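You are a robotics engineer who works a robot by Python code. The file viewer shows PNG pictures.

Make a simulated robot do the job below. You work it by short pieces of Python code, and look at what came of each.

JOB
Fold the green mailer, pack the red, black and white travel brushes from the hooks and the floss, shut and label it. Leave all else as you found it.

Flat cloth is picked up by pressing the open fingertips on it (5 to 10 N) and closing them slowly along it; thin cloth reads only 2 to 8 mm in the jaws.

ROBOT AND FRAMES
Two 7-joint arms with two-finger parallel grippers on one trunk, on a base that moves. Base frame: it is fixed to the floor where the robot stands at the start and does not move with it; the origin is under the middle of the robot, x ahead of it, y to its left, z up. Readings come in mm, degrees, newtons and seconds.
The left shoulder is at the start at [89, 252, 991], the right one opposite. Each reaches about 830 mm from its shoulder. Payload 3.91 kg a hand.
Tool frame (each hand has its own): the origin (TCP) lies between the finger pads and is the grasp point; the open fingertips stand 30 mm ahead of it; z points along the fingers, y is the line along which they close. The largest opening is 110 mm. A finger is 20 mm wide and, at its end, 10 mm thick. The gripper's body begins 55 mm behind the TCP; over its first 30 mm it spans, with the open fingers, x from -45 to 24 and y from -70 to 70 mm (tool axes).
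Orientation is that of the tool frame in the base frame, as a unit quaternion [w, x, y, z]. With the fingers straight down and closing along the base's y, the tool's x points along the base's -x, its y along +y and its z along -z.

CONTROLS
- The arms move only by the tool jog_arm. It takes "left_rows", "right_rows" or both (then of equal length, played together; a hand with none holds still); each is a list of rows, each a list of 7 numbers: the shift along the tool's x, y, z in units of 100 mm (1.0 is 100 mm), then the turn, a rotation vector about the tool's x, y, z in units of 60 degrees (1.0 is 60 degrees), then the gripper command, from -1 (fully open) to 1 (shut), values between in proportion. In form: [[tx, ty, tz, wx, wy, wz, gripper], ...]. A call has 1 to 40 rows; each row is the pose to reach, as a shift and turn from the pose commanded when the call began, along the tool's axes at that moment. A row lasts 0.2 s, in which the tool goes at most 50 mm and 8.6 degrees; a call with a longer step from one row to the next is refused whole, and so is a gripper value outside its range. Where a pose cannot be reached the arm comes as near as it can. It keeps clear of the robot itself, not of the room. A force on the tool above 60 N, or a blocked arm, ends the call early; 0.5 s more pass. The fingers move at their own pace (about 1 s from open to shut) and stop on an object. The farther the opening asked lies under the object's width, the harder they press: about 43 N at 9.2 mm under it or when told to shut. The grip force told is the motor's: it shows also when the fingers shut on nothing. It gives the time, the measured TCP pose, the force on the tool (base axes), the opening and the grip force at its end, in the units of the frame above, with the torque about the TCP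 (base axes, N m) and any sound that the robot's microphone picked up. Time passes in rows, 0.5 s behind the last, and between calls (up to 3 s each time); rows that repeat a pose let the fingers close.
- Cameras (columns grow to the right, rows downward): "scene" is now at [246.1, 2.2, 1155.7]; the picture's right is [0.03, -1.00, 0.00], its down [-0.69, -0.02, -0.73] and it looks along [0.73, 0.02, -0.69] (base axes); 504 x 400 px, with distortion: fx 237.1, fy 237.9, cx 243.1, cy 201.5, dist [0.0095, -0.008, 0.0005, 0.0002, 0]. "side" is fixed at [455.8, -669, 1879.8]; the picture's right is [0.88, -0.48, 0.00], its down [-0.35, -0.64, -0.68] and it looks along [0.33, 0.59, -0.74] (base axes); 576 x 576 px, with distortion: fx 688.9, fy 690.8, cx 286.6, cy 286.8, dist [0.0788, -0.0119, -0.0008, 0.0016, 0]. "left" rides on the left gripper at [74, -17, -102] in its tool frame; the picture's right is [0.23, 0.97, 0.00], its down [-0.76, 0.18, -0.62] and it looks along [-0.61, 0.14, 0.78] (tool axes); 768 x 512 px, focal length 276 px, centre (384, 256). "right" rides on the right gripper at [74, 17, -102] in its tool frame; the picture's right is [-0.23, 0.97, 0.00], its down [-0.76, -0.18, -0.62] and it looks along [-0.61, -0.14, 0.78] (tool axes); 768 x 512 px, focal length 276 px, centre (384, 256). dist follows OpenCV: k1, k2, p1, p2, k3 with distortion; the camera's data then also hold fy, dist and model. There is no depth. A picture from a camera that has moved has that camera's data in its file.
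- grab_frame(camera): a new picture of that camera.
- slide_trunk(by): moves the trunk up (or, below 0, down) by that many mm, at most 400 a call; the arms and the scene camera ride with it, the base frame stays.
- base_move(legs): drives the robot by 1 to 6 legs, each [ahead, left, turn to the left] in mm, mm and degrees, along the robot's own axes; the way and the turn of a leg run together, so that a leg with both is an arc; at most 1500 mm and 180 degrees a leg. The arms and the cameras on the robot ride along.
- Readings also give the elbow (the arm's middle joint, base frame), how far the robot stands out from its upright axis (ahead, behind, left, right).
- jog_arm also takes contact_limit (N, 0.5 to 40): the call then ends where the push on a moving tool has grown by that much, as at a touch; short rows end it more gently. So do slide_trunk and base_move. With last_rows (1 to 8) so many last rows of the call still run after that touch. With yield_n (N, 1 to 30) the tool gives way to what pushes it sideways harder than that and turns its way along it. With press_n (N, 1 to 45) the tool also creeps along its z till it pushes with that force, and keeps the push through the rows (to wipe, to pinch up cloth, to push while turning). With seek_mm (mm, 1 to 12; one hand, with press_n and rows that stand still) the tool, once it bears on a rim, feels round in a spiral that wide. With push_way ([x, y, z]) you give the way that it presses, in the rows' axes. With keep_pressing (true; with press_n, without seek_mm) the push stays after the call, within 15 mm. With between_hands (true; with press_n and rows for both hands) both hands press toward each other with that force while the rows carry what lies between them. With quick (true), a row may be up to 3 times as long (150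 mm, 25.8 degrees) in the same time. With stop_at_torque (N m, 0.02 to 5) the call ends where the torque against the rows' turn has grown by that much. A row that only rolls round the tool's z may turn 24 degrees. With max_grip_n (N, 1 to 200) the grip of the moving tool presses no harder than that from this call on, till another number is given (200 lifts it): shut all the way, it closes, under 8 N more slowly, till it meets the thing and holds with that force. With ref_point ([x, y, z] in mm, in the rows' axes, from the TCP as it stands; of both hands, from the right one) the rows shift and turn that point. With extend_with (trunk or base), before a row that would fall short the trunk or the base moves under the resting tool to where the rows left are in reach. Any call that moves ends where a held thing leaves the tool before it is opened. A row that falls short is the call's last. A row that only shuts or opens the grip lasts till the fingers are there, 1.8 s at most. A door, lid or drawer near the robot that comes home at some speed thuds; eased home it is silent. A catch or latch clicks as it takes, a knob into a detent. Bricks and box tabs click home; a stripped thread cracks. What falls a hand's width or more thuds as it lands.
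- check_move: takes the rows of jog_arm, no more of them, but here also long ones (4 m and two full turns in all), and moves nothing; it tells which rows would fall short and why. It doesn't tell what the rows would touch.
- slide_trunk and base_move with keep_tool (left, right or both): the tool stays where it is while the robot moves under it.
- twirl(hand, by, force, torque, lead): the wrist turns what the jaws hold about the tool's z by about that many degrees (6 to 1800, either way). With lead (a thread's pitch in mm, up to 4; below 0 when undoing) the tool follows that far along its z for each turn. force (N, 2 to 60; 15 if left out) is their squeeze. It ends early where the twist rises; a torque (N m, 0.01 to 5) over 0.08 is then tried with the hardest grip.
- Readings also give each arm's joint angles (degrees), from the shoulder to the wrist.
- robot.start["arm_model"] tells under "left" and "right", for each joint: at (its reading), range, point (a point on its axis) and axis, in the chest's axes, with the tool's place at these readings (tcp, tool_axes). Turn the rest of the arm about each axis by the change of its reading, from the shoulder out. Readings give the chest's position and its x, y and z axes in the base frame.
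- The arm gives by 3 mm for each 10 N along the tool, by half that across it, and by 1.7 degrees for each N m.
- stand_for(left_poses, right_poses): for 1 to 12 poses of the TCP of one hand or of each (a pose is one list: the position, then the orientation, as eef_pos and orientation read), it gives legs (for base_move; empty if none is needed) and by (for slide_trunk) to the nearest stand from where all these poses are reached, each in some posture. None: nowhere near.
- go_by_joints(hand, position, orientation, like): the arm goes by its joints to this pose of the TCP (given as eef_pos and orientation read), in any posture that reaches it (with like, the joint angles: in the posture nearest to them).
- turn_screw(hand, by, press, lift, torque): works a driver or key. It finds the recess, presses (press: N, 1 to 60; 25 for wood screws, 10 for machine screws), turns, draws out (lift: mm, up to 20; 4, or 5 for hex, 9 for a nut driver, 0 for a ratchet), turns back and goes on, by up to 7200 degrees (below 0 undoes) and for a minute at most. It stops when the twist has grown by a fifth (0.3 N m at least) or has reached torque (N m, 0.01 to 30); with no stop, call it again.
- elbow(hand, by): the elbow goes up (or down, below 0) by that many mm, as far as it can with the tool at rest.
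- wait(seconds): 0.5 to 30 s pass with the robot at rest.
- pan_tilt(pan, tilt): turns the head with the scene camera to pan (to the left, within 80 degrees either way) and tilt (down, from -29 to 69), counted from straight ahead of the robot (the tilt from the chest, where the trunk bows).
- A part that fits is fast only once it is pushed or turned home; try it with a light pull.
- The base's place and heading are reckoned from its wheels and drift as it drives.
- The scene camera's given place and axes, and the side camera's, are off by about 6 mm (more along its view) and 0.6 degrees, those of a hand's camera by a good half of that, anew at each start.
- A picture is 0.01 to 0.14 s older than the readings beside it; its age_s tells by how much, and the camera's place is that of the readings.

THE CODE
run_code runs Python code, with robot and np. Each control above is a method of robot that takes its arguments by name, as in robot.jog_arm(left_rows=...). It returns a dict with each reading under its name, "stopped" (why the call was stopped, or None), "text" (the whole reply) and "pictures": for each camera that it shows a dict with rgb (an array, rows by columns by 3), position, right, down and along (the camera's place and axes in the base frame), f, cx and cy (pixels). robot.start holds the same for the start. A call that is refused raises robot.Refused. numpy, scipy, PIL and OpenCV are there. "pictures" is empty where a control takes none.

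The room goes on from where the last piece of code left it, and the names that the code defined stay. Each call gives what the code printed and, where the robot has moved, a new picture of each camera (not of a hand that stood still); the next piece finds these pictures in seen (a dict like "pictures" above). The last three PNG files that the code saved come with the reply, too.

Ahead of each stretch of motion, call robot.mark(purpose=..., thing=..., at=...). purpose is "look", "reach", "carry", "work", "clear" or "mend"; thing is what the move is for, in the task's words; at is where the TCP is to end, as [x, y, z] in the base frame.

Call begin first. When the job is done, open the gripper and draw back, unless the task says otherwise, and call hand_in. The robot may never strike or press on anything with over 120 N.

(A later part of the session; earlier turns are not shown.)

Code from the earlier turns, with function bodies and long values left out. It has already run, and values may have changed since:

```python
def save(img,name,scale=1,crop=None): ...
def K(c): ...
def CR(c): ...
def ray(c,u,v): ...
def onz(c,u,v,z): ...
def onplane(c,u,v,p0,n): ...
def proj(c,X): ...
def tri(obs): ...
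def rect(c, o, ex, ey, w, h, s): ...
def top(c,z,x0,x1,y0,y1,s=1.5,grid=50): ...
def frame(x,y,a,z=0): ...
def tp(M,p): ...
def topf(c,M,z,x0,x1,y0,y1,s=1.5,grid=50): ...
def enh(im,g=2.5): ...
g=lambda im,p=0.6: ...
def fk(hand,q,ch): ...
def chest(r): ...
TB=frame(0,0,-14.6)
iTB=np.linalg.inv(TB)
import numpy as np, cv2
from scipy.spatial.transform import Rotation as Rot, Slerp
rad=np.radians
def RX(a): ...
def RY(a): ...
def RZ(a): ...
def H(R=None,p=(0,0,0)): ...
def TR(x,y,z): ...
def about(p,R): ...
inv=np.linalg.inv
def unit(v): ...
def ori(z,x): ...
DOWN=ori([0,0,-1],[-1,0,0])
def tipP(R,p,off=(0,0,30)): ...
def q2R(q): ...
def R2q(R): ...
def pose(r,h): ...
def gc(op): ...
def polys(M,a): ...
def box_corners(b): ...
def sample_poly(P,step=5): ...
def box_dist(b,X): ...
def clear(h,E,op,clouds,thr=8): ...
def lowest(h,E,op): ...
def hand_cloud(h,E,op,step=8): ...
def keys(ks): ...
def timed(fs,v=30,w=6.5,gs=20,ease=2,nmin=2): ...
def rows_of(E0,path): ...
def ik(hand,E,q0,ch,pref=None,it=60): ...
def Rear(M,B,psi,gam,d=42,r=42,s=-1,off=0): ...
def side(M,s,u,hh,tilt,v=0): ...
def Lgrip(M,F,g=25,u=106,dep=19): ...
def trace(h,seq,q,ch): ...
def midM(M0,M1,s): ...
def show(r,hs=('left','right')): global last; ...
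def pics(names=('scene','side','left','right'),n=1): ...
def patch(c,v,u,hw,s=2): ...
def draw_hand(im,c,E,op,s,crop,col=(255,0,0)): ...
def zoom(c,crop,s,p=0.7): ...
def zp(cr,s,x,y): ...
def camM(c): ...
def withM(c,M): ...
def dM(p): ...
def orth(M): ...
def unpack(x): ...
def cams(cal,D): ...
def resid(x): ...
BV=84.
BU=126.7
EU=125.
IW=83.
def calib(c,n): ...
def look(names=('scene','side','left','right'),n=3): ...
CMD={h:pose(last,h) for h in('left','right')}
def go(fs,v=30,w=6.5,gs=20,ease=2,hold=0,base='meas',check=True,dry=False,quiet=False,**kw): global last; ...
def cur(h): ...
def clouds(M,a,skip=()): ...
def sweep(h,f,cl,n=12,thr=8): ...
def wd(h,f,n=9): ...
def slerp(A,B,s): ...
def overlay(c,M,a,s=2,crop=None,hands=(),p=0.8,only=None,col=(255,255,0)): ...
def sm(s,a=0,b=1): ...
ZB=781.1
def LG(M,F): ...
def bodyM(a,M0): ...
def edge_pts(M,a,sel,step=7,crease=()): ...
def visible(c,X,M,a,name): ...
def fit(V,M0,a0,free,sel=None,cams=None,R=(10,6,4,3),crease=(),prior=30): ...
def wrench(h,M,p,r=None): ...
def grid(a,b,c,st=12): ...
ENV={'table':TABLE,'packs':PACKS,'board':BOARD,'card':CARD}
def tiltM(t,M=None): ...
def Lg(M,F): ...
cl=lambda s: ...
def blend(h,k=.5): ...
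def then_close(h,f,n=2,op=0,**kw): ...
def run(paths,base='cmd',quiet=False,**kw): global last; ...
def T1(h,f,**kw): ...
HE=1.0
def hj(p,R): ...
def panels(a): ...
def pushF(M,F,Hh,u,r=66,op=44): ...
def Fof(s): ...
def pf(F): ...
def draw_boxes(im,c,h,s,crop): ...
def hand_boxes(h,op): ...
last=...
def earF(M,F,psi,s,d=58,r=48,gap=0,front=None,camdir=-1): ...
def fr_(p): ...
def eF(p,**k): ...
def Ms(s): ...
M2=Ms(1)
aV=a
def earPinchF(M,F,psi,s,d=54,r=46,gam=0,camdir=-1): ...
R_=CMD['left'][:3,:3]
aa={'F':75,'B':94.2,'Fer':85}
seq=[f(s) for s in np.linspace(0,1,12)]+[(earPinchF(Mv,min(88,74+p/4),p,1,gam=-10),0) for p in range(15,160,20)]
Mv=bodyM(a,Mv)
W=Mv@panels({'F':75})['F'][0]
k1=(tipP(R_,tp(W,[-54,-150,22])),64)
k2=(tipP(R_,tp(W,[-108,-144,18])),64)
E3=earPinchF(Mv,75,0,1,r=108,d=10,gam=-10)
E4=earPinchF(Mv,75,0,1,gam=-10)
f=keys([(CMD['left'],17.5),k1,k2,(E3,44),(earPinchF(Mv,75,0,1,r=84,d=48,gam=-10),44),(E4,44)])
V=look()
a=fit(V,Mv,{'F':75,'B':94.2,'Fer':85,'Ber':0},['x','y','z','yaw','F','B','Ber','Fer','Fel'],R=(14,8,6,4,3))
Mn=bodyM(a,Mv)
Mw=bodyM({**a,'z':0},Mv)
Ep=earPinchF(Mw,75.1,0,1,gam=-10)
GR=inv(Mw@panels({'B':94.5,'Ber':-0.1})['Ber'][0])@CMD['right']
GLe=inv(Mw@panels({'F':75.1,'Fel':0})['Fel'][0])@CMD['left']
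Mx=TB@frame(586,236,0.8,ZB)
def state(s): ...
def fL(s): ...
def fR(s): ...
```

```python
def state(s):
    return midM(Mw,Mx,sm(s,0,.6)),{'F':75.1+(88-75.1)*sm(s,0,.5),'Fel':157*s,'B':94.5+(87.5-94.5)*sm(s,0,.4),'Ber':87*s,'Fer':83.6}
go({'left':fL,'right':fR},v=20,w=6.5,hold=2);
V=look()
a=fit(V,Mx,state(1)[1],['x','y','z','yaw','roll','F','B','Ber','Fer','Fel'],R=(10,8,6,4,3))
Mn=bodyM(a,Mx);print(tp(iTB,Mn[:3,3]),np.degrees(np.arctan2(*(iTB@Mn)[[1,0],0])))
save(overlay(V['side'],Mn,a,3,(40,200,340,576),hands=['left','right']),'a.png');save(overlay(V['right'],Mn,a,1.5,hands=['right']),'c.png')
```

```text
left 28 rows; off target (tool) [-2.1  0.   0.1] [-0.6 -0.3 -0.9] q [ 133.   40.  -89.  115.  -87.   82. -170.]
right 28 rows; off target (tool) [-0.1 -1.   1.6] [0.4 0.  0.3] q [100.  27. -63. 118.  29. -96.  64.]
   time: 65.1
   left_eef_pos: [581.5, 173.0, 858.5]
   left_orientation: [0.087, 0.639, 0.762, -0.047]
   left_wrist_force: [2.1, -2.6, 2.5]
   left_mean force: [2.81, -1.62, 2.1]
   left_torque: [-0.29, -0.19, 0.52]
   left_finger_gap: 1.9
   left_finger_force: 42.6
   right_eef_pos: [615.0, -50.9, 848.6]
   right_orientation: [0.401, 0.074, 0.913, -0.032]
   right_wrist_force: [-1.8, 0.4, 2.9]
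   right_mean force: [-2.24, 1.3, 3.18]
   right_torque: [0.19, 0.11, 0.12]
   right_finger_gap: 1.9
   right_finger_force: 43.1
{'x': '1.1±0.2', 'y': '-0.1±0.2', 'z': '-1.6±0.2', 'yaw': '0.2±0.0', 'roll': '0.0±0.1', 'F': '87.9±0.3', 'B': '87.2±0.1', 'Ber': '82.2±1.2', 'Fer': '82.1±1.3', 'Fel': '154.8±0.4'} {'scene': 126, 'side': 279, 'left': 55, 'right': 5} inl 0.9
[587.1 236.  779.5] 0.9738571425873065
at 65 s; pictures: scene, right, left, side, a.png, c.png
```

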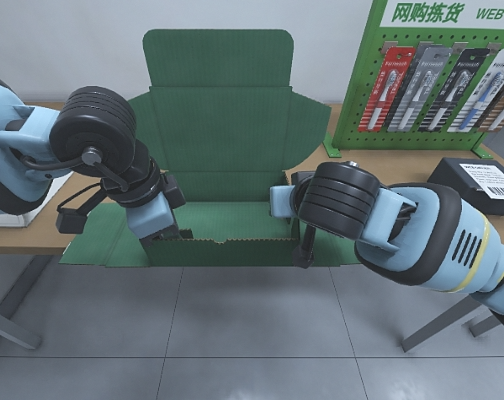

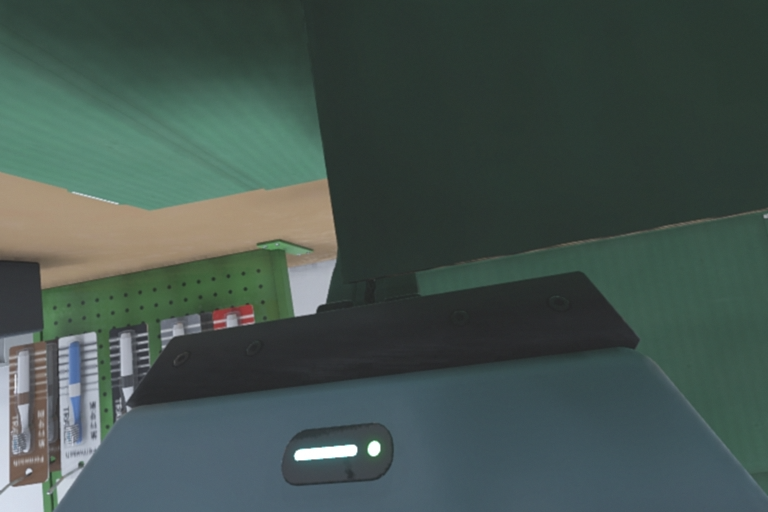

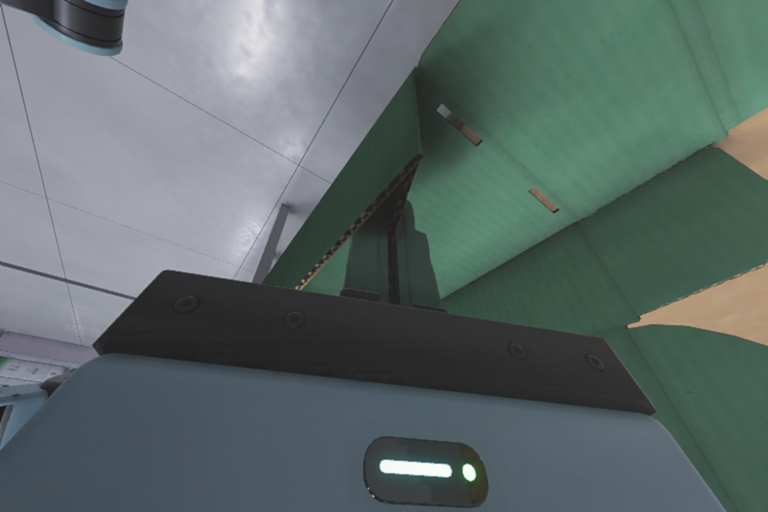

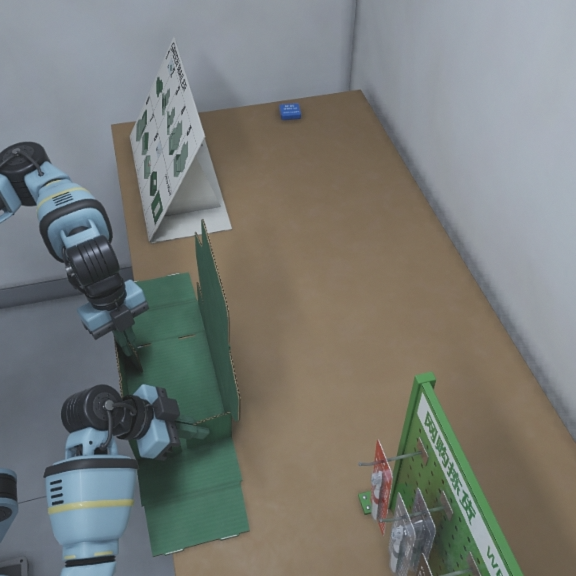

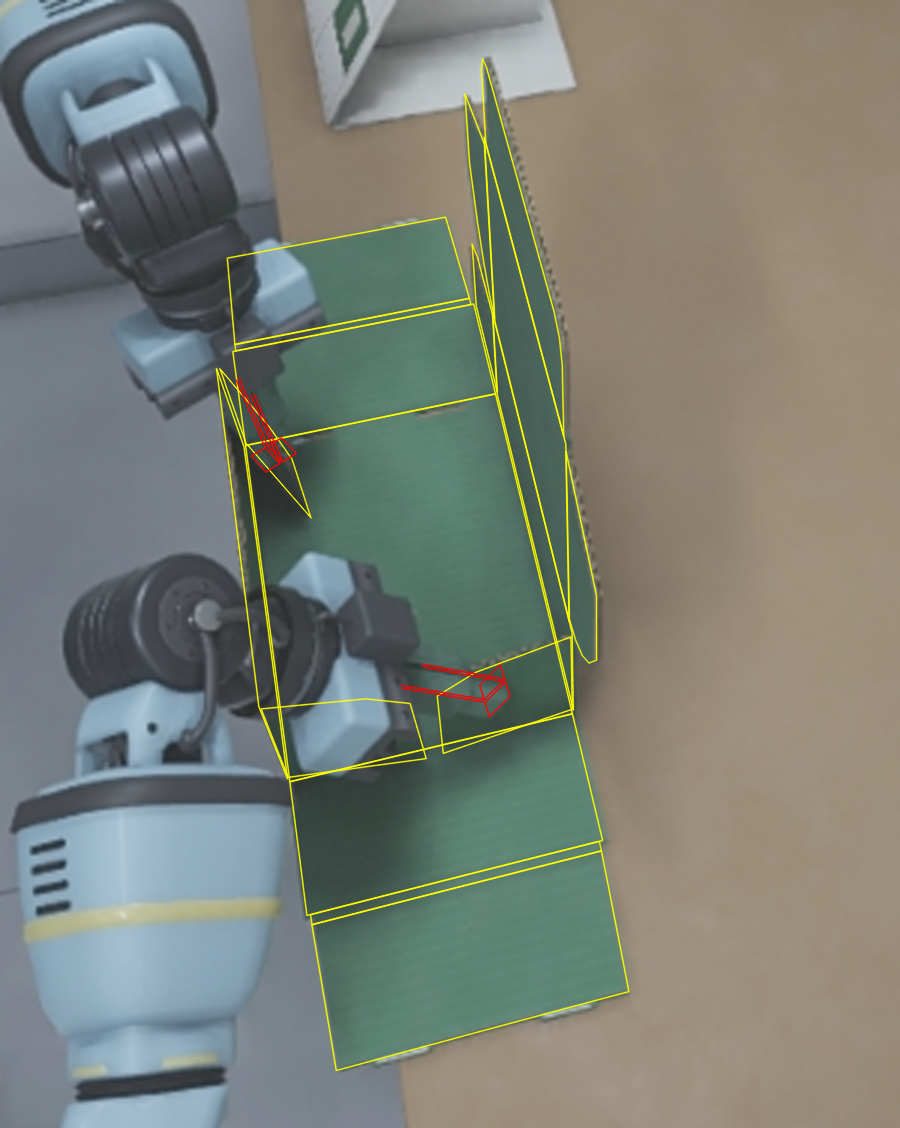

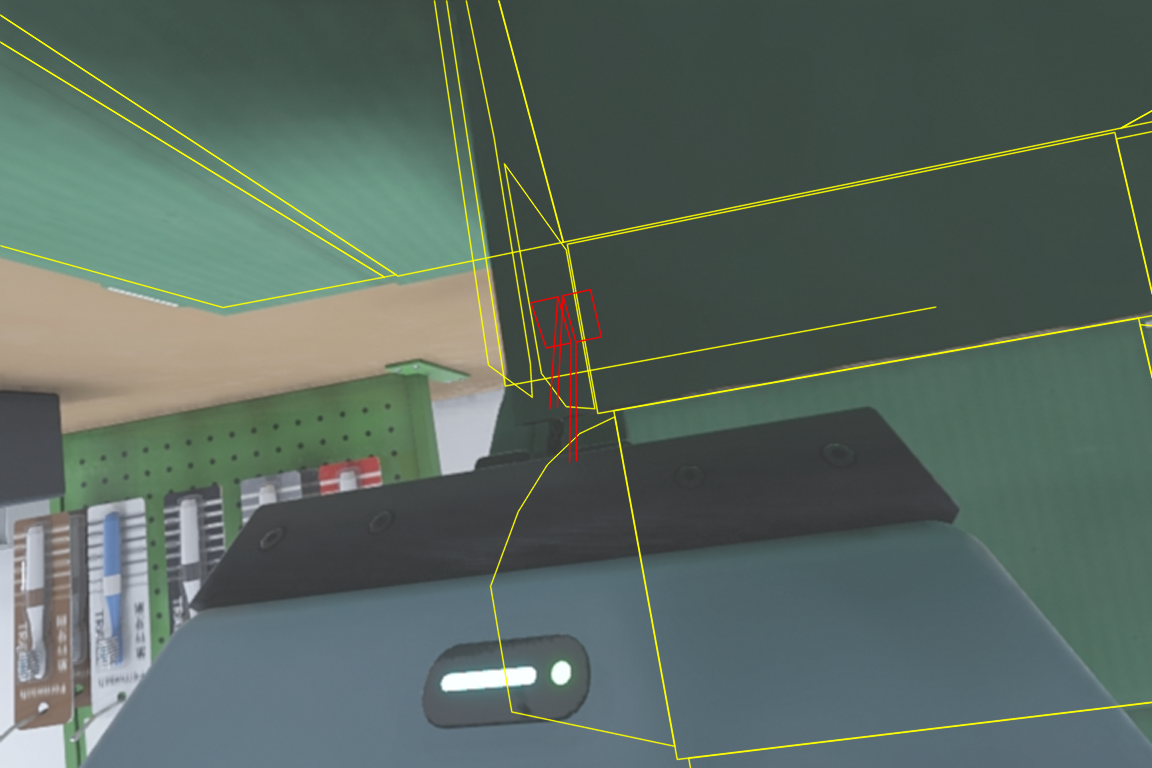

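```python
aX=a;My=Mx@TR(1.0,0,0)
def fL(s): return Mx@panels({'F':88,'Fel':157-72*s})['Fel'][0]@GLe,0
def fR(s): return TR(0,0,-2.2*sm(s,.4,1))@Mx@panels({'B':87.5+4.3*sm(s,0,.8),'Ber':87})['Ber'][0]@GR,0
robot.mark(purpose='work',thing='ears of the green mailer',at=fL(1)[0][:3,3].tolist())
ps,_=timed({'left':fL,'right':fR},v=20,w=7.5,ease=1)
ps['left']+=[(ps['left'][-1][0],36)]*2;ps['right']+=[ps['right'][-1]]*2
run(ps);
V=look()
a=fit(V,Mx,{**aX,'Fel':84,'B':91,'F':86},['x','y','z','yaw','roll','F','B','Fer','Fel','Bel'],R=(8,6,4,3))
Mn=bodyM(a,Mx);print(tp(iTB,Mn[:3,3]),np.degrees(np.arctan2(*(iTB@Mn)[[1,0],0])))
print(wrench('right',Mn,[BV,-EU,0]))
```

```text
left 13 rows; off target (tool) [ 0.2 -0.6  1.1] [-0.3 -0.2 -0.1] q [ 137.   42.  -94.  114.  -93.   87. -102.]
right 13 rows; off target (tool) [-3.3 -0.6 -1. ] [0.1 0.6 0.4] q [ 99.  28. -65. 120.  24. -94.  66.]
   time: 68.1
   left_eef_pos: [620.2, 215.9, 858.0]
   left_orientation: [0.106, 0.075, 0.991, -0.007]
   left_wrist_force: [-0.7, -0.5, -0.1]
   left_mean force: [-0.01, 0.57, -0.28]
   left_torque: [0.0, -0.03, 0.02]
   left_finger_gap: 36.1
   left_finger_force: 0.1
   right_eef_pos: [610.4, -49.3, 845.5]
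   right_orientation: [0.43, 0.071, 0.899, -0.035]
   right_wrist_force: [0.0, -0.1, 9.0]
   right_mean force: [-0.15, -0.16, 10.11]
   right_torque: [0.13, 0.61, -0.01]
   right_finger_gap: 1.9
   right_finger_force: 42.5
{'x': '1.1±0.2', 'y': '1.1±0.2', 'z': '-1.5±0.2', 'yaw': '-0.0±0.0', 'roll': '0.1±0.0', 'F': '88.4±0.2', 'B': '91.0±0.1', 'Fer': '81.7±1.3', 'Fel': '82.8±0.4', 'Bel': '4.9±0.6'} {'scene': 147, 'side': 254, 'left': 93, 'right': 5} inl 0.9
[587.  237.1 779.6] 0.7965449134327648
([-0.11, -0.18, 10.11], [-0.069, 1.322, 0.001])
at 68 s; pictures: scene, right, left, side
```

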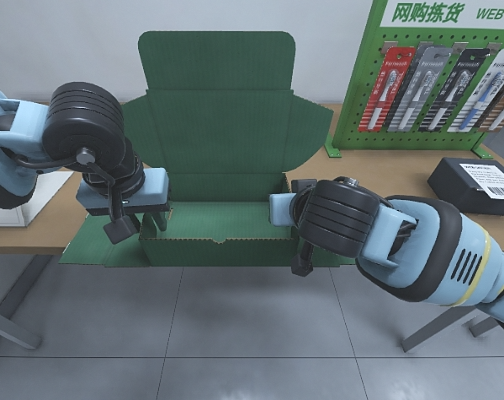

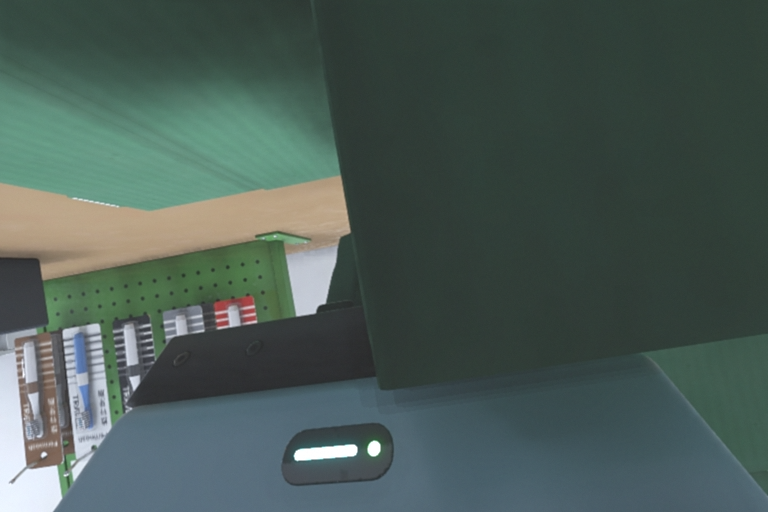

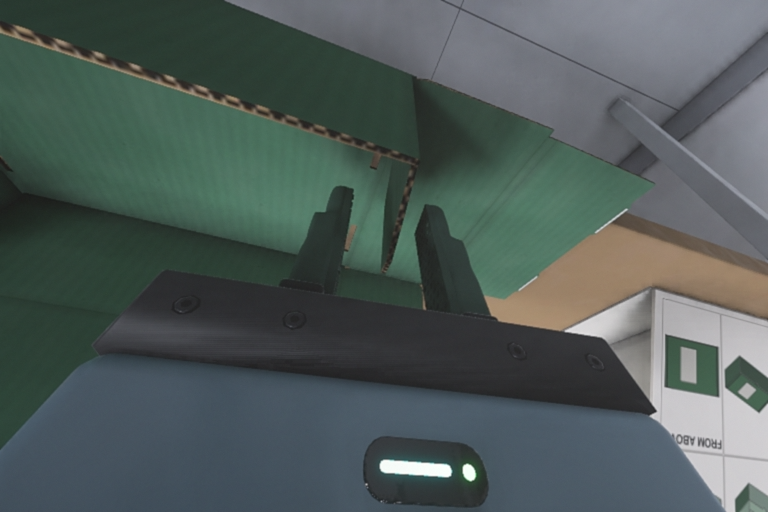

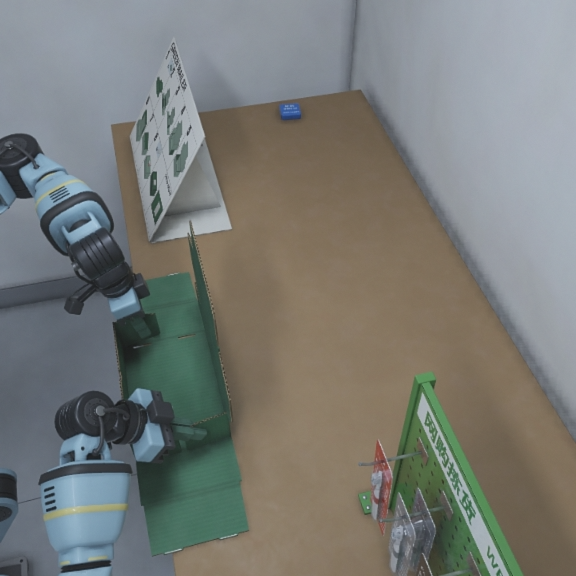

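```python
aY={'F':88.4,'B':91,'Fer':82,'Fel':83,'Ber':85,'Bel':3};My=bodyM({**a,'z':-0.5,'roll':0},Mx)
def hand_ori(s,tilt,lean=0,yaw=0): return RZ(yaw)@RY(-lean)@RX(-s*tilt)@DOWN   # tilt: wrist outward; lean: wrist toward the robot
def earB(M,B,psi,s,d=60,r=42,gap=0,tilt=None,lean=None):
    W=panels({'B':B})['B'][0];c,sn=np.cos(rad(psi)),np.sin(rad(psi))
    tilt=np.interp(psi,[0,35,100,150],[45,42,12,5]) if tilt is None else tilt
    lean=np.interp(psi,[0,40,120],[0,0,15]) if lean is None else lean
    R=hand_ori(s,tilt,lean)
    n=W[:3,:3]@np.array([0,s*sn,-c]);p=tp(W,[r,s*(EU+d*c),1+d*sn])
    # support of the closed fingers against the ear's plane
    C=np.array([[x,y,z] for x in(-10,10) for y,z in((-10,0),(10,0),(-14,-17),(14,-17),(-14,-40),(14,-40))])@R.T
    off=-(C@n).min()+1.3+gap
    return M@tipP(R,p+n*off),0
blend('left',.5)
def K_(v,u,h,tilt,lean=0,op=0,s=1,M=None,yaw=0): return (My if M is None else M)@tipP(hand_ori(s,tilt,lean,yaw),[v,s*u,h]),op
psis=[15,30,50,70,90,110,130,142,151]
ks=[(CMD['left'],36),K_(-28,136,94,5,op=36),K_(45,205,92,32,op=10),K_(100,214,80,45),earB(My,91,3,1,gap=9,d=62)]+[earB(My,91,p,1,d=60 if p<100 else 57) for p in psis]
Rc=hand_cloud('right',pose(last,'right'),0)
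for k,p in zip(ks,[3]*5+psis):
    print(p,tp(inv(My),tp(k[0],[0,0,30])),clear('left',k[0],k[1],{**clouds(My,{**aY,'Bel':p}),'R':Rc,**ENV},10))
f=keys(ks)
sweep('left',lambda s:f(s*.5),{**clouds(My,aY),**ENV},thr=7,n=25)
go({'left':f},v=22,w=6,dry=True);
```

```text
3 [-33.3 129.6  48.7] []
3 [-28. 136.  94.] []
3 [ 45. 205.  92.] []
3 [100. 214.  80.] [('wr', 'card', -7.1)]
3 [100.5 188.   43.3] [('f+', 'Bel', 9.6), ('f-', 'Bel', 9.4), ('wr', 'card', 9.8)]
15 [ 80.  186.2  42.9] [('f+', 'Bel', 2.3), ('f-', 'Bel', 0.9), ('F+', 'Bel', 5.7), ('F-', 'Bel', 3.1)]
30 [ 65.  183.7  42.7] [('f+', 'Bel', 4.1), ('f-', 'Bel', 0.8), ('F+', 'Bel', 10.0), ('F-', 'Bel', 5.3)]
50 [ 46.3 174.3  42.3] [('f+', 'Bel', 7.0), ('f-', 'Bel', 0.7), ('F-', 'Bel', 5.5)]
70 [ 31.4 158.   42.1] [('f+', 'Bel', 9.0), ('f-', 'Bel', 1.5), ('F-', 'Bel', 4.1)]
90 [ 23.3 135.9  41.9] [('f+', 'Bel', 9.9), ('f-', 'Bel', 0.3), ('F-', 'Bel', 1.4)]
110 [ 25.  118.4  42. ] [('f+', 'Bel', 9.4), ('f-', 'Bel', 1.0), ('F-', 'Bel', 1.7)]
130 [30.  99.8 42.1] [('f+', 'Bel', 7.8), ('f-', 'Bel', 1.5), ('F-', 'Bel', 2.5)]
142 [36.5 89.2 42.2] [('f+', 'Bel', 6.2), ('f-', 'Bel', 1.0), ('F-', 'Bel', 2.5)]
151 [43.  82.1 42.3] [('f+', 'Bel', 5.2), ('f-', 'Bel', 1.0), ('F+', 'Bel', 9.4), ('F-', 'Bel', 2.9)]
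0.92 [('wr', 'card', -1.4)]
0.96 [('wr', 'card', -6.7)]
1.0 [('wr', 'card', -7.3)]
24 rows; every row is in reach
at 68 s; pictures: scene, side
```

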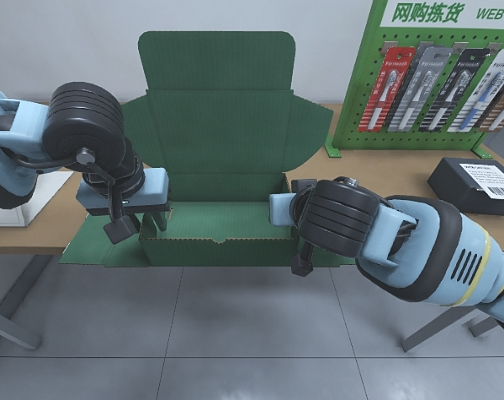

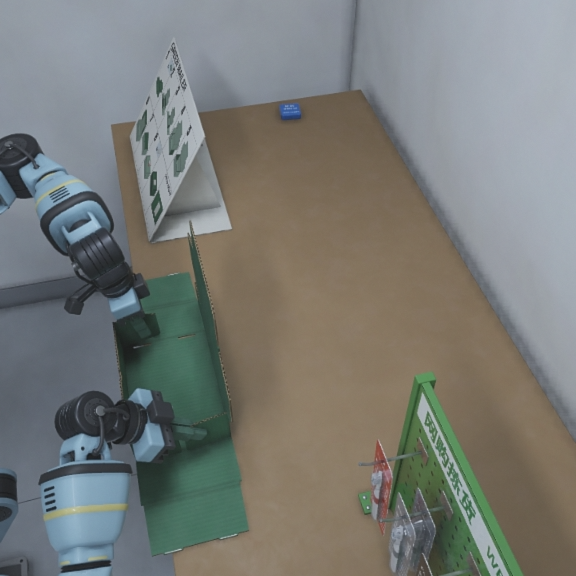

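```python
def arm_clear(h,f,obs,n=16):
    q=last[h+'_joint angles'];ch=chest(last);best={}
    for s in np.linspace(0,1,n):
        q,e1,e2,pts=ik(h,f(s)[0],q,ch,it=8)
        W_,El,Sh=pts[5],pts[3],pts[1];d=unit(El-W_)
        balls=[(W_,55)]+[(W_+d*t,r_) for t,r_ in((60,50),(90,62),(130,62),(170,55),(230,50),(308,60))]+[(El+(Sh-El)*t,60) for t in(.2,.4,.6)]
        for k,X in obs.items():
            m=min(np.linalg.norm(X-c,axis=1).min()-r_ for c,r_ in balls)
            if m<best.get(k,(1e9,))[0]: best[k]=(round(m),round(float(s),2))
    return {k:v for k,v in best.items() if v[0]<80}
_hb=hand_boxes
def hand_boxes(h,op):
    b=_hb(h,op);b['wr']=((-40,40),(-40,40),(-215,-150));return b
def eB(p,**k): return earB(My,91,p,1,tilt=np.interp(p,[0,35,100,150],[40,38,12,5]),**k)
ks=[(CMD['left'],36),K_(-28,136,94,5,op=36),K_(40,198,94,24,op=10),K_(88,212,84,31),K_(104,204,68,35),eB(3,gap=9,d=63,r=44)]+[eB(p,d=61 if p<100 else 57) for p in psis]
f=keys(ks)
sweep('left',lambda s:f(s*.52),{**clouds(My,aY),**ENV},thr=8,n=25)
for k,p in zip(ks[5:],[3]+psis): print(p,[c for c in clear('left',k[0],k[1],{**clouds(My,{**aY,'Bel':p}),'R':Rc,**ENV},14) if c[1]!='Bel'],end=' ')
print(arm_clear('left',f,{**ENV,'lid':np.vstack([v for k,v in clouds(My,aY).items() if k in('L','T','Wl')])}))
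```

```text
0.75 [('body', 'Wl', 0.7)]
0.79 [('body', 'Wl', 3.5)]
3 [('body', 'Wl', 10.1)] 15 [('body', 'Wl', 8.7)] 30 [('body', 'Wl', 5.3)] 50 [] 70 [] 90 [] 110 [] 130 [] 142 [] 151 [] {'card': (37, 0.6), 'lid': (38, 0.8)}
at 68 s; pictures: none, as the robot has not moved
```

```python
def eB(p,**k): return earB(My,91,p,1,tilt=np.interp(p,[0,35,100,150],[42,41,12,5]),**k)
ks=[(CMD['left'],36),K_(-28,136,94,5,op=36),K_(35,203,90,28,op=8),K_(80,216,78,35),K_(104,206,64,38),eB(3,gap=9,d=63,r=44)]+[eB(p,d=61 if p<100 else 57) for p in psis]
f=keys(ks)
sweep('left',lambda s:f(s*.52),{**clouds(My,aY),**ENV},thr=7,n=25)
print(arm_clear('left',f,ENV))
robot.mark(purpose='work',thing='back left ear of the green mailer',at=f(1)[0][:3,3].tolist())
go({'left':f},v=lambda s:26 if s<.5 else 18,w=6,hold=1);
print(last['right_wrist_force'])
V=look()
a=fit(V,My,{**aY,'Bel':150},['x','y','z','yaw','F','B','Fel','Bel'],R=(10,6,4,3))
Mn=bodyM(a,My);print(tp(iTB,Mn[:3,3]),np.degrees(np.arctan2(*(iTB@Mn)[[1,0],0])))
save(overlay(V['left'],Mn,a,1.5,hands=['left']),'c.png')
```

```text
{'card': (27, 0.53)}
left 25 rows; off target (tool) [ 1.6 -0.3 -1.1] [-0.   0.3  0. ] q [ 133.   33.  -92.   97.  -96.   80. -115.]
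   time: 73.3
   left_eef_pos: [680.5, 155.6, 852.4]
   left_orientation: [0.122, 0.125, 0.983, -0.058]
   left_wrist_force: [-1.0, 0.4, -1.6]
   left_torque: [-0.01, 0.01, -0.01]
   left_finger_gap: 0.0
   left_finger_force: 30.7
[-0.8, -0.4, 9.2]
{'x': '1.2±0.3', 'y': '-0.5±0.2', 'z': '-1.1±0.2', 'yaw': '-0.4±0.1', 'F': '88.3±0.3', 'B': '91.1±0.1', 'Fel': '81.4±0.4', 'Bel': '147.6±0.5'} {'scene': 192, 'side': 246, 'left': 56, 'right': 4} inl 0.83
[588.3 236.6 779.5] 0.3638971276113583
at 73 s; pictures: scene, left, side, c.png
```

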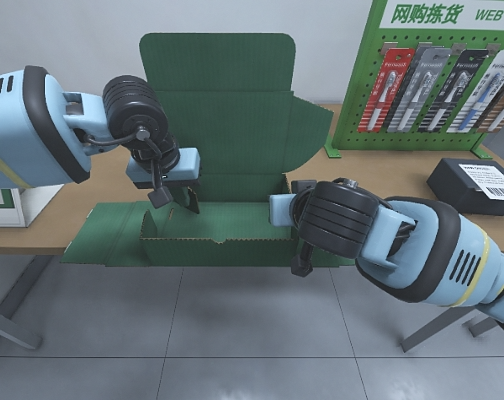

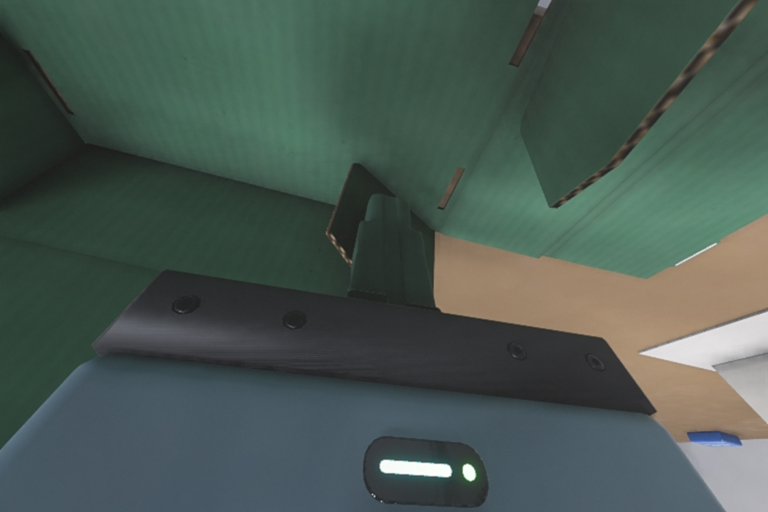

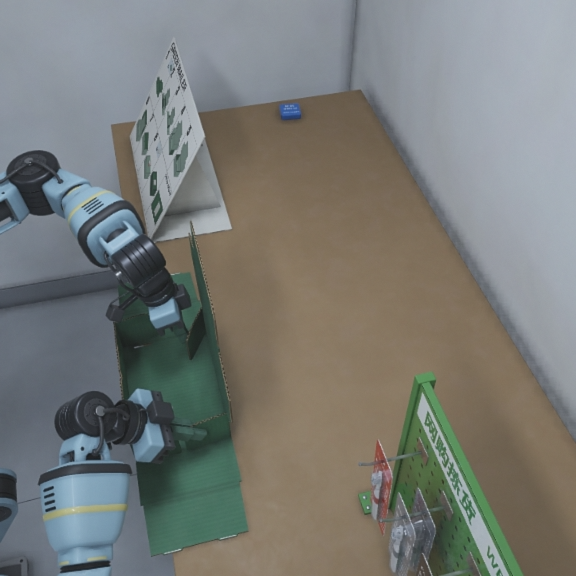

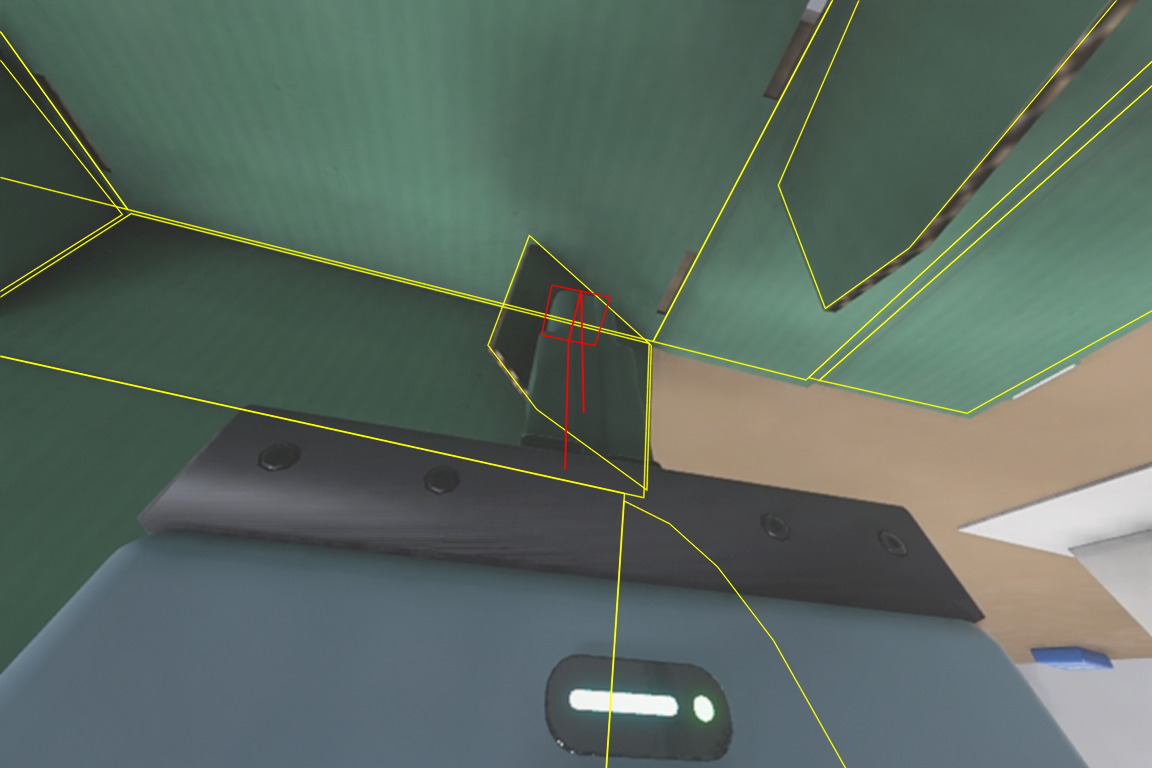

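```python
aY={'F':88.3,'B':91,'Fer':82,'Fel':82,'Ber':85,'Bel':82};My=bodyM({**a,'z':0},My);My[2,3]=780.6
print(tp(iTB,My[:3,3]))
def fprof(g,s):
    # outline of the inner finger in the tool's y,z (inner finger is -y on the left side, +y on the right)
    pts=[(0,30),(7.5,30),(9.3,29),(10,27),(10,14),(14,11),(14,-38)]
    P=np.array(pts,float);P=np.vstack([P[i]+(P[i+1]-P[i])*t for i in range(len(P)-1) for t in np.linspace(0,1,12)])
    return np.c_[np.zeros(len(P)),-s*(P[:,0]+g/2),P[:,1]]
def flap_push(M,s,O,I,rr,tilt,v,g=0,gap=0):
    """inner finger against the inner wall's outer face, its tip rr mm from the strip"""
    n_='l' if s>0 else 'r';W=panels({'O'+n_:O,'I'+n_:I})['I'+n_][0];R=hand_ori(s,tilt)
    Pf=fprof(g,s)@R.T;ref=np.array([0,-s*(g/2+5),30])@R.T
    Q=(Pf-ref)@W[:3,:3];y=s*Q[:,1]+rr;m=y<=IW+.5
    off=-1.3-gap-Q[m,2].max()
    p=tp(W,[0,s*rr,off])-ref;p[0]=v
    return M@H(R,p),g
def flap_clamp(M,s,I,rr,tilt,v,O=90,out=0.5):
    n_='l' if s>0 else 'r';W=panels({'O'+n_:O,'I'+n_:I})['I'+n_][0];R=hand_ori(s,tilt)
    pin=tp(W,[0,s*rr,-1.3]);uo=BU+HE+1.3+out
    g=(uo-s*pin[1])/np.cos(rad(tilt));p=pin-R@np.array([0,-s*g/2,30]);p[0]=v
    return M@H(R,p),g
hook=flap_push(My,1,0,0,62,38,-68,gap=3)
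print(tp(inv(My),tp(hook[0],[0,0,30])),lowest('left',hook[0],0))
blend('left',.5)
ks=[(CMD['left'],0),eB(156,d=57)];f0=keys(ks)
ks=[eB(156,d=57),eB(135,d=58),eB(110,d=60),eB(85,d=62,r=46),K_(10,190,52,24),K_(-45,290,42,34),K_(-67,322,8,38),K_(-68,312,-16,38),hook]
f=keys(ks)
sweep('left',lambda s:f(.3+.7*s),{**clouds(My,aY),**ENV},thr=7,n=25)
print(arm_clear('left',f,ENV))
print(inv(CMD['right'])@pose(last,'right'))
go({'left':f},v=26,w=6,dry=True);
```

```text
[588.3 236.6 780.6]
[-68.  282.6 -49. ] {'f+': 725.5, 'f-': 731.6, 'F+': 736.4, 'F-': 745.0, 'c+': 776.0, 'c-': 785.2, 'body': 761.7, 'conn': 788.3, 'fl': 810.3, 'cam': 830.6, 'br': 846.6, 'wr': 848.9}
0.88 [('F-', 'Il', 6.6), ('body', 'table', 6.4)]
0.92 [('F-', 'Il', 6.4), ('body', 'table', 2.6)]
0.96 [('F-', 'Il', 5.1), ('body', 'table', 2.4)]
1.0 [('F-', 'Il', 2.7), ('body', 'table', 2.0)]
{'table': (73, 1.0), 'card': (68, 1.0)}
[[ 1.  -0.   0.  -1.6]
 [ 0.   1.  -0.  -1.1]
 [-0.   0.   1.  -0.7]
 [ 0.   0.   0.   1. ]]
17 rows; every row is in reach
at 73 s; pictures: scene, side
```

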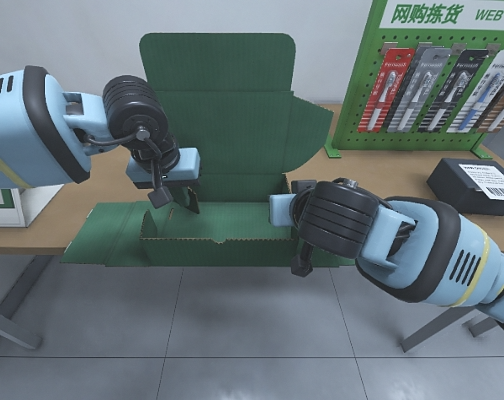

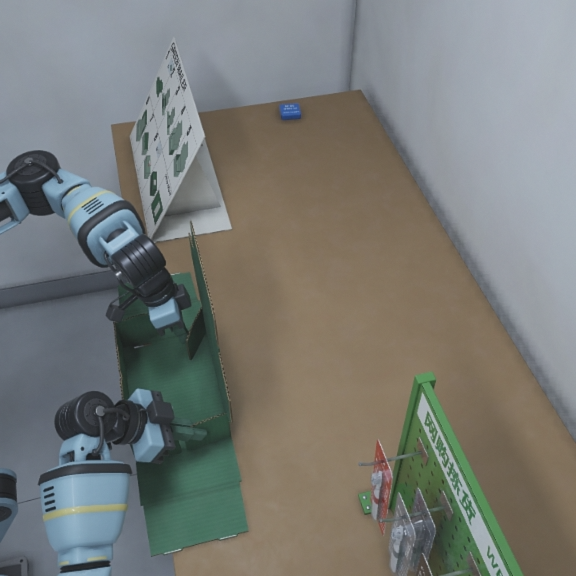

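```python
def flap_push(M,s,O,I,rr,tilt,v,g=0,gap=0,lean=0):
    n_='l' if s>0 else 'r';W=panels({'O'+n_:O,'I'+n_:I})['I'+n_][0];R=hand_ori(s,tilt,lean)
    Pf=fprof(g,s)@R.T;ref=np.array([0,-s*(g/2+5),30])@R.T
    Q=(Pf-ref)@W[:3,:3];y=s*Q[:,1]+rr;m=y<=IW+.5
    off=-1.3-gap-Q[m,2].max()
    p=tp(W,[0,s*rr,off])-ref;p[0]=v-30*R[0,2]
    return M@H(R,p),g
hook=flap_push(My,1,0,0,73,38,-65,gap=4,lean=8)
print(tp(inv(My),tp(hook[0],[0,0,30])))
ks=[eB(156,d=57),eB(135,d=58),eB(110,d=60),eB(85,d=62,r=46),K_(10,190,52,24),K_(-42,290,42,34,6),K_(-64,324,12,38,8),K_(-65,316,-18,38,8),hook]
f=keys(ks)
sweep('left',lambda s:f(.3+.7*s),{**clouds(My,aY),**ENV},thr=7,n=25)
ps,ss=timed({'left':f},v=lambda s:18 if s<.2 or s>.8 else 32,w=6)
ER=CMD['right'].copy();hb=tp(My,[BV,0,1]);ax=My[:3,1]
def Rhold(dB,dz=0): return TR(0,0,dz)@about(hb,Rot.from_rotvec(-ax*rad(dB)).as_matrix())@ER
pl=[(ks[0][0],0)]*2+ps['left'];n=len(pl)
pr=[(Rhold(-5.3*sm(i/(n-1),.55,1),1.8*sm(i/(n-1),.5,.8)),0) for i in range(n)]
robot.mark(purpose='reach',thing='left side wall of the green mailer',at=hook[0][:3,3].tolist())
run({'left':pl,'right':pr});
V=look()
a=fit(V,My,{**aY,'B':86,'F':81},['x','y','z','yaw','F','B','Fel','Bel','Ol'],R=(10,6,4,3))
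Mn=bodyM(a,My);print(tp(iTB,Mn[:3,3]),np.degrees(np.arctan2(*(iTB@Mn)[[1,0],0])))
save(overlay(V['left'],Mn,a,1.5,hands=['left']),'c.png');save(overlay(V['scene'],Mn,a,4,(20,100,380,320),hands=['left']),'b.png')
```

```text
[-65.  293.6 -35.6]
0.96 [('body', 'table', 6.5)]
1.0 [('F-', 'Il', 2.6), ('body', 'table', 3.9)]
left 20 rows; off target (tool) [-1.3  1.1 -0.3] [-0.3  0.2  0. ] q [ 110.   79.  -84.  103.  -60.   62. -170.]
right 20 rows; off target (tool) [ 0.2 -0.4  2.7] [ 0.1 -0.3  0.4] q [100.  27. -62. 117.  30. -96.  64.]
   time: 77.8
   left_eef_pos: [641.0, 400.7, 768.1]
   left_orientation: [0.024, 0.14, 0.934, -0.328]
   left_wrist_force: [0.1, 1.3, -0.7]
   left_torque: [0.01, -0.05, -0.01]
   left_finger_gap: 0.0
   left_finger_force: 30.9
   right_eef_pos: [616.7, -50.7, 848.5]
   right_orientation: [0.396, 0.074, 0.915, -0.028]
   right_wrist_force: [0.8, 0.1, 1.6]
   right_torque: [-0.02, 0.01, 0.04]
   right_finger_gap: 1.9
   right_finger_force: 43.0
{'x': '2.3±0.2', 'y': '0.5±0.2', 'z': '-1.4±0.2', 'yaw': '-0.4±0.0', 'F': '76.2±0.3', 'B': '86.8±0.1', 'Fel': '83.9±0.5', 'Bel': '80.6±0.4', 'Ol': '0.4±0.2'} {'scene': 232, 'side': 315, 'left': 61, 'right': 28} inl 0.9
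[590.5 237.1 779.2] -0.020245644606420272
at 78 s; pictures: scene, right, left, side, c.png, b.png
```

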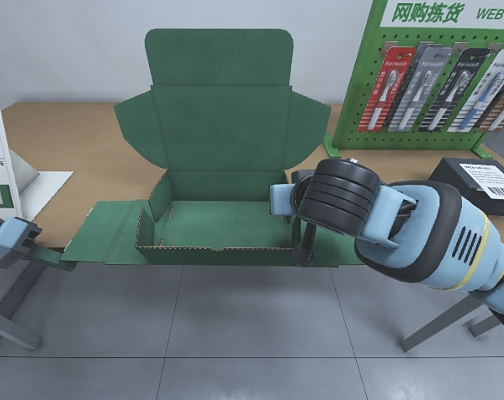

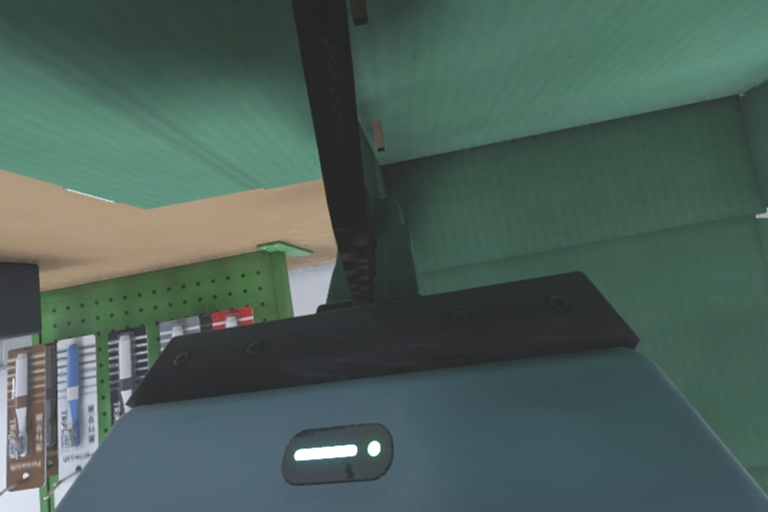

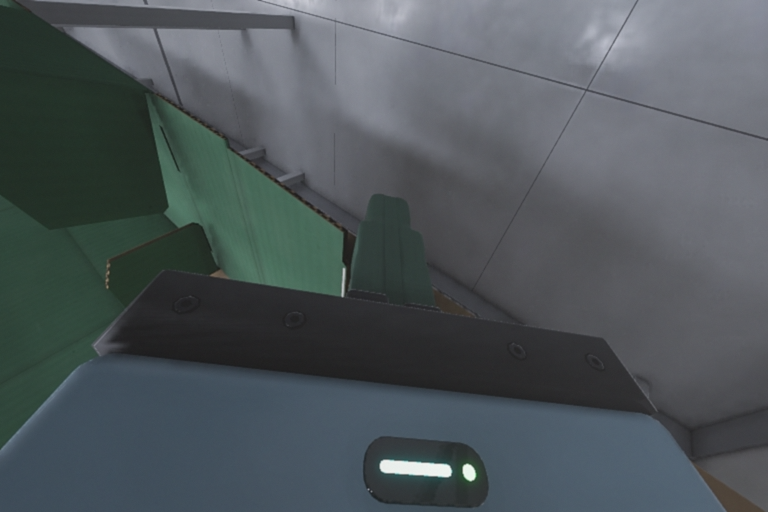

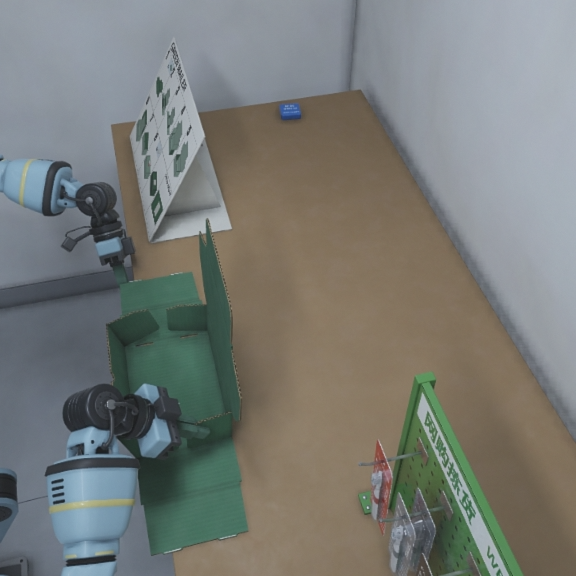

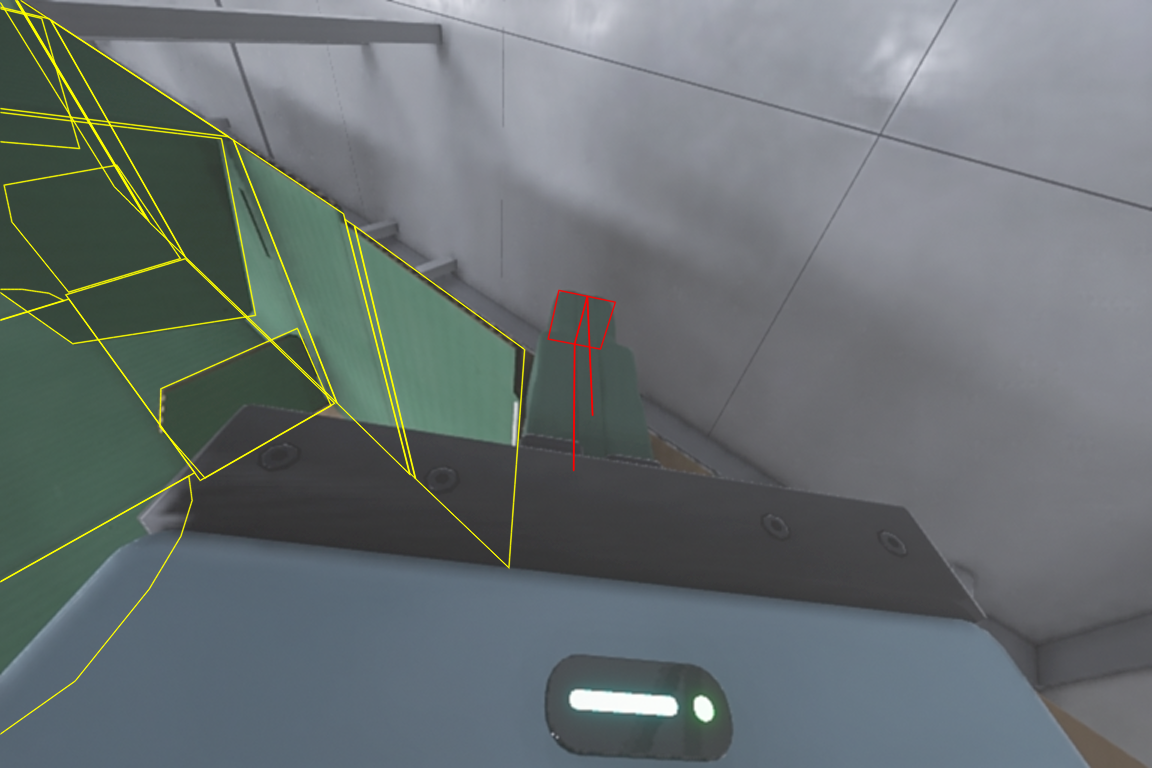

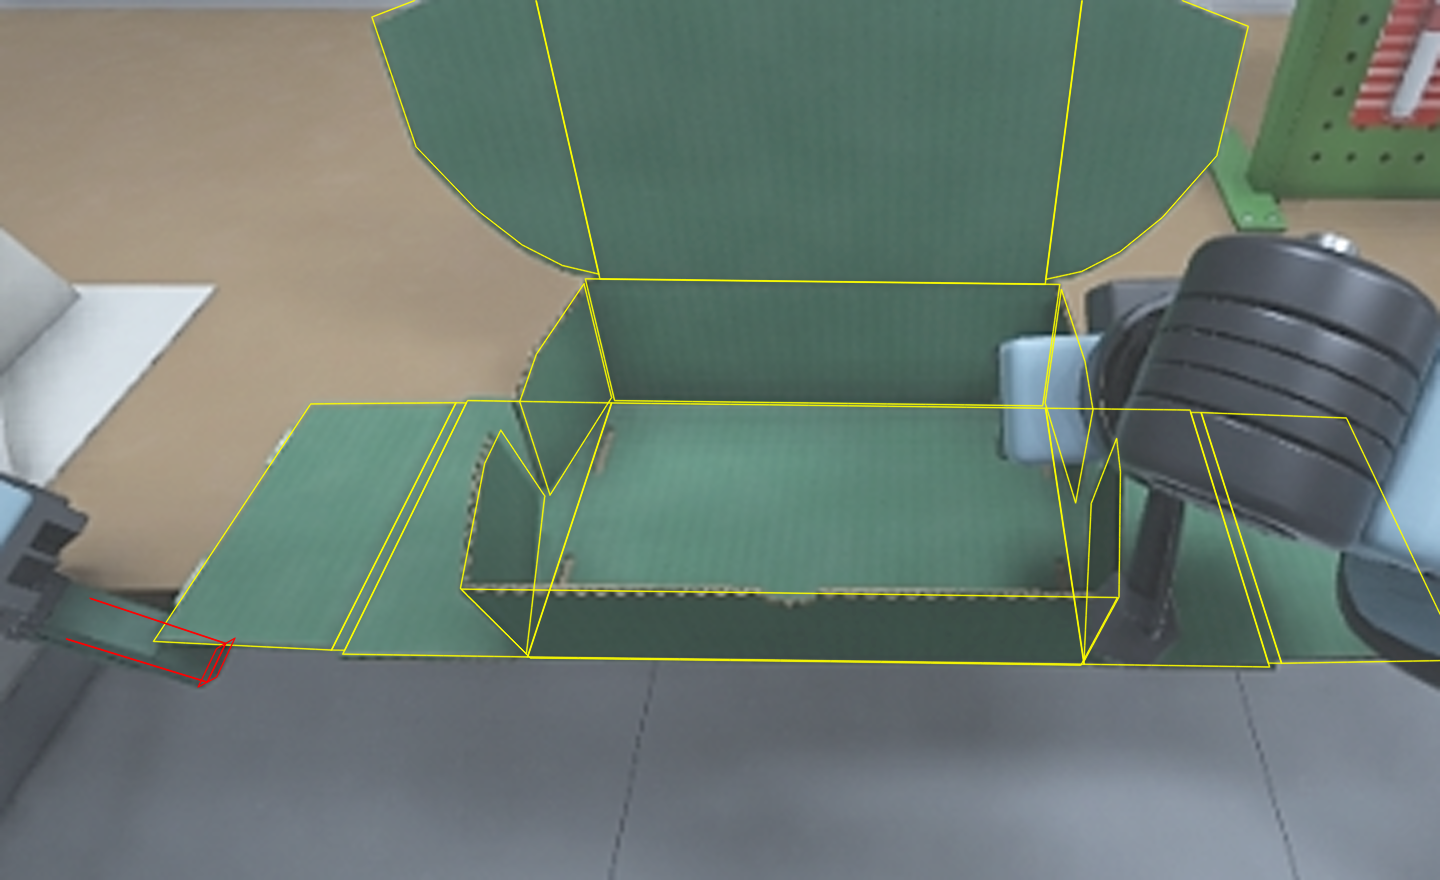

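```python
aY={'F':76.2,'B':86.8,'Fer':82,'Fel':83.9,'Ber':85,'Bel':80.6};Mz=bodyM({**a,'z':0},My)
ERm=pose(last,'right')
camR=np.array([[-0.23,0.97,0],[-0.76,-0.18,-0.62],[-0.61,-0.14,0.78]]).T
for dB in (0,1,2,3,4):
    E=about(tp(Mz,[BV,0,1]),Rot.from_rotvec(-Mz[:3,1]*rad(dB)).as_matrix())@ERm
    for F in np.arange(76,92,.5):
        cl=np.vstack([sample_poly(p,1) for k,p in polys(Mz,{**aY,'F':F}).items() if k in('F','Fer')])
        Y=tp(inv(E),cl);db=min(box_dist(((-45,24),(-60,60),(-85,-55)),Y).min(),box_dist(((-10,10),(-15,15),(-55,30)),Y).min())
        if db>0: break
    dc=box_dist(((-13,13),(-13,13),(-26,0)),(Y-[74,17,-102])@camR).min()
    print(dB,'F',F,'cam gap',round(dc,1),tp(inv(Mz),tp(E,[74,17,-102])),tp(inv(Mz),tp(E,[24,0,-55])))
def raiseK(M,s):
    out=[]
    for O,I,rr,tilt,v,lean in [(0,0,73,38,-65,8),(15,0,72,38,-65,8),(30,1,70,39,-64,8),(45,2,66,41,-62,7),(58,3,62,43,-56,5),(70,4,58,45,-48,3),(80,5,55,45,-40,1),(88,7,53,45,-33,0),(89,25,52,45,-24,0),(89,45,52,42,-16,0)]:
        out.append((flap_push(M,s,O,I,rr,tilt,v,lean=lean),O,I))
    return out
for k,O,I in raiseK(Mz,1):
    print(O,I,tp(inv(Mz),tp(k[0],[0,0,30])),clear('left',k[0],0,{**clouds(Mz,{**aY,'Ol':O,'Il':I}),**ENV},10))
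```

```text
0 F 76.0 cam gap 1.8 [-107. -126.   84.] [ -37.2 -136.4   88.1]
1 F 78.5 cam gap 6.3 [-108.4 -126.    80.6] [ -38.7 -136.4   86. ]
2 F 83.5 cam gap 14.6 [-109.8 -126.    77.3] [ -40.1 -136.4   83.8]
3 F 86.5 cam gap 20.2 [-111.1 -126.    73.9] [ -41.6 -136.4   81.6]
4 F 91.0 cam gap 27.9 [-112.3 -126.    70.4] [ -42.9 -136.4   79.4]
0 0 [-65.  293.6 -31.6] [('F-', 'Il', 0.2), ('body', 'table', 3.0)]
15 0 [-65.  292.5  19.9] [('f-', 'Il', 4.8), ('F-', 'Il', -0.3)]
30 1 [-64.  275.1  68. ] [('f-', 'Il', 1.3), ('F-', 'Il', -0.1)]
45 2 [-62.  246.4 102.9] [('f-', 'Il', 2.8), ('F-', 'Il', -0.3)]
58 3 [-56.  213.6 125.1] [('f+', 'Il', 9.9), ('f-', 'Il', 0.3), ('F-', 'Il', 0.9)]
70 4 [-48.  182.2 136.3] [('f+', 'Il', 8.8), ('f-', 'Il', 0.4), ('F-', 'Il', 4.9)]
80 5 [-40.  155.3 140.5] [('f+', 'Il', 7.8), ('f-', 'Il', 0.1), ('F-', 'Il', 8.0)]
88 7 [-33.  132.7 140.6] [('f+', 'Il', 6.5), ('f-', 'Il', 0.2)]
89 25 [-24.  112.3 136.1] [('f+', 'Il', 4.0), ('f-', 'Il', 0.6)]
89 45 [-16.   95.3 126.3] [('f+', 'Il', 1.8), ('f-', 'Il', 1.2)]
at 78 s; pictures: none, as the robot has not moved
```

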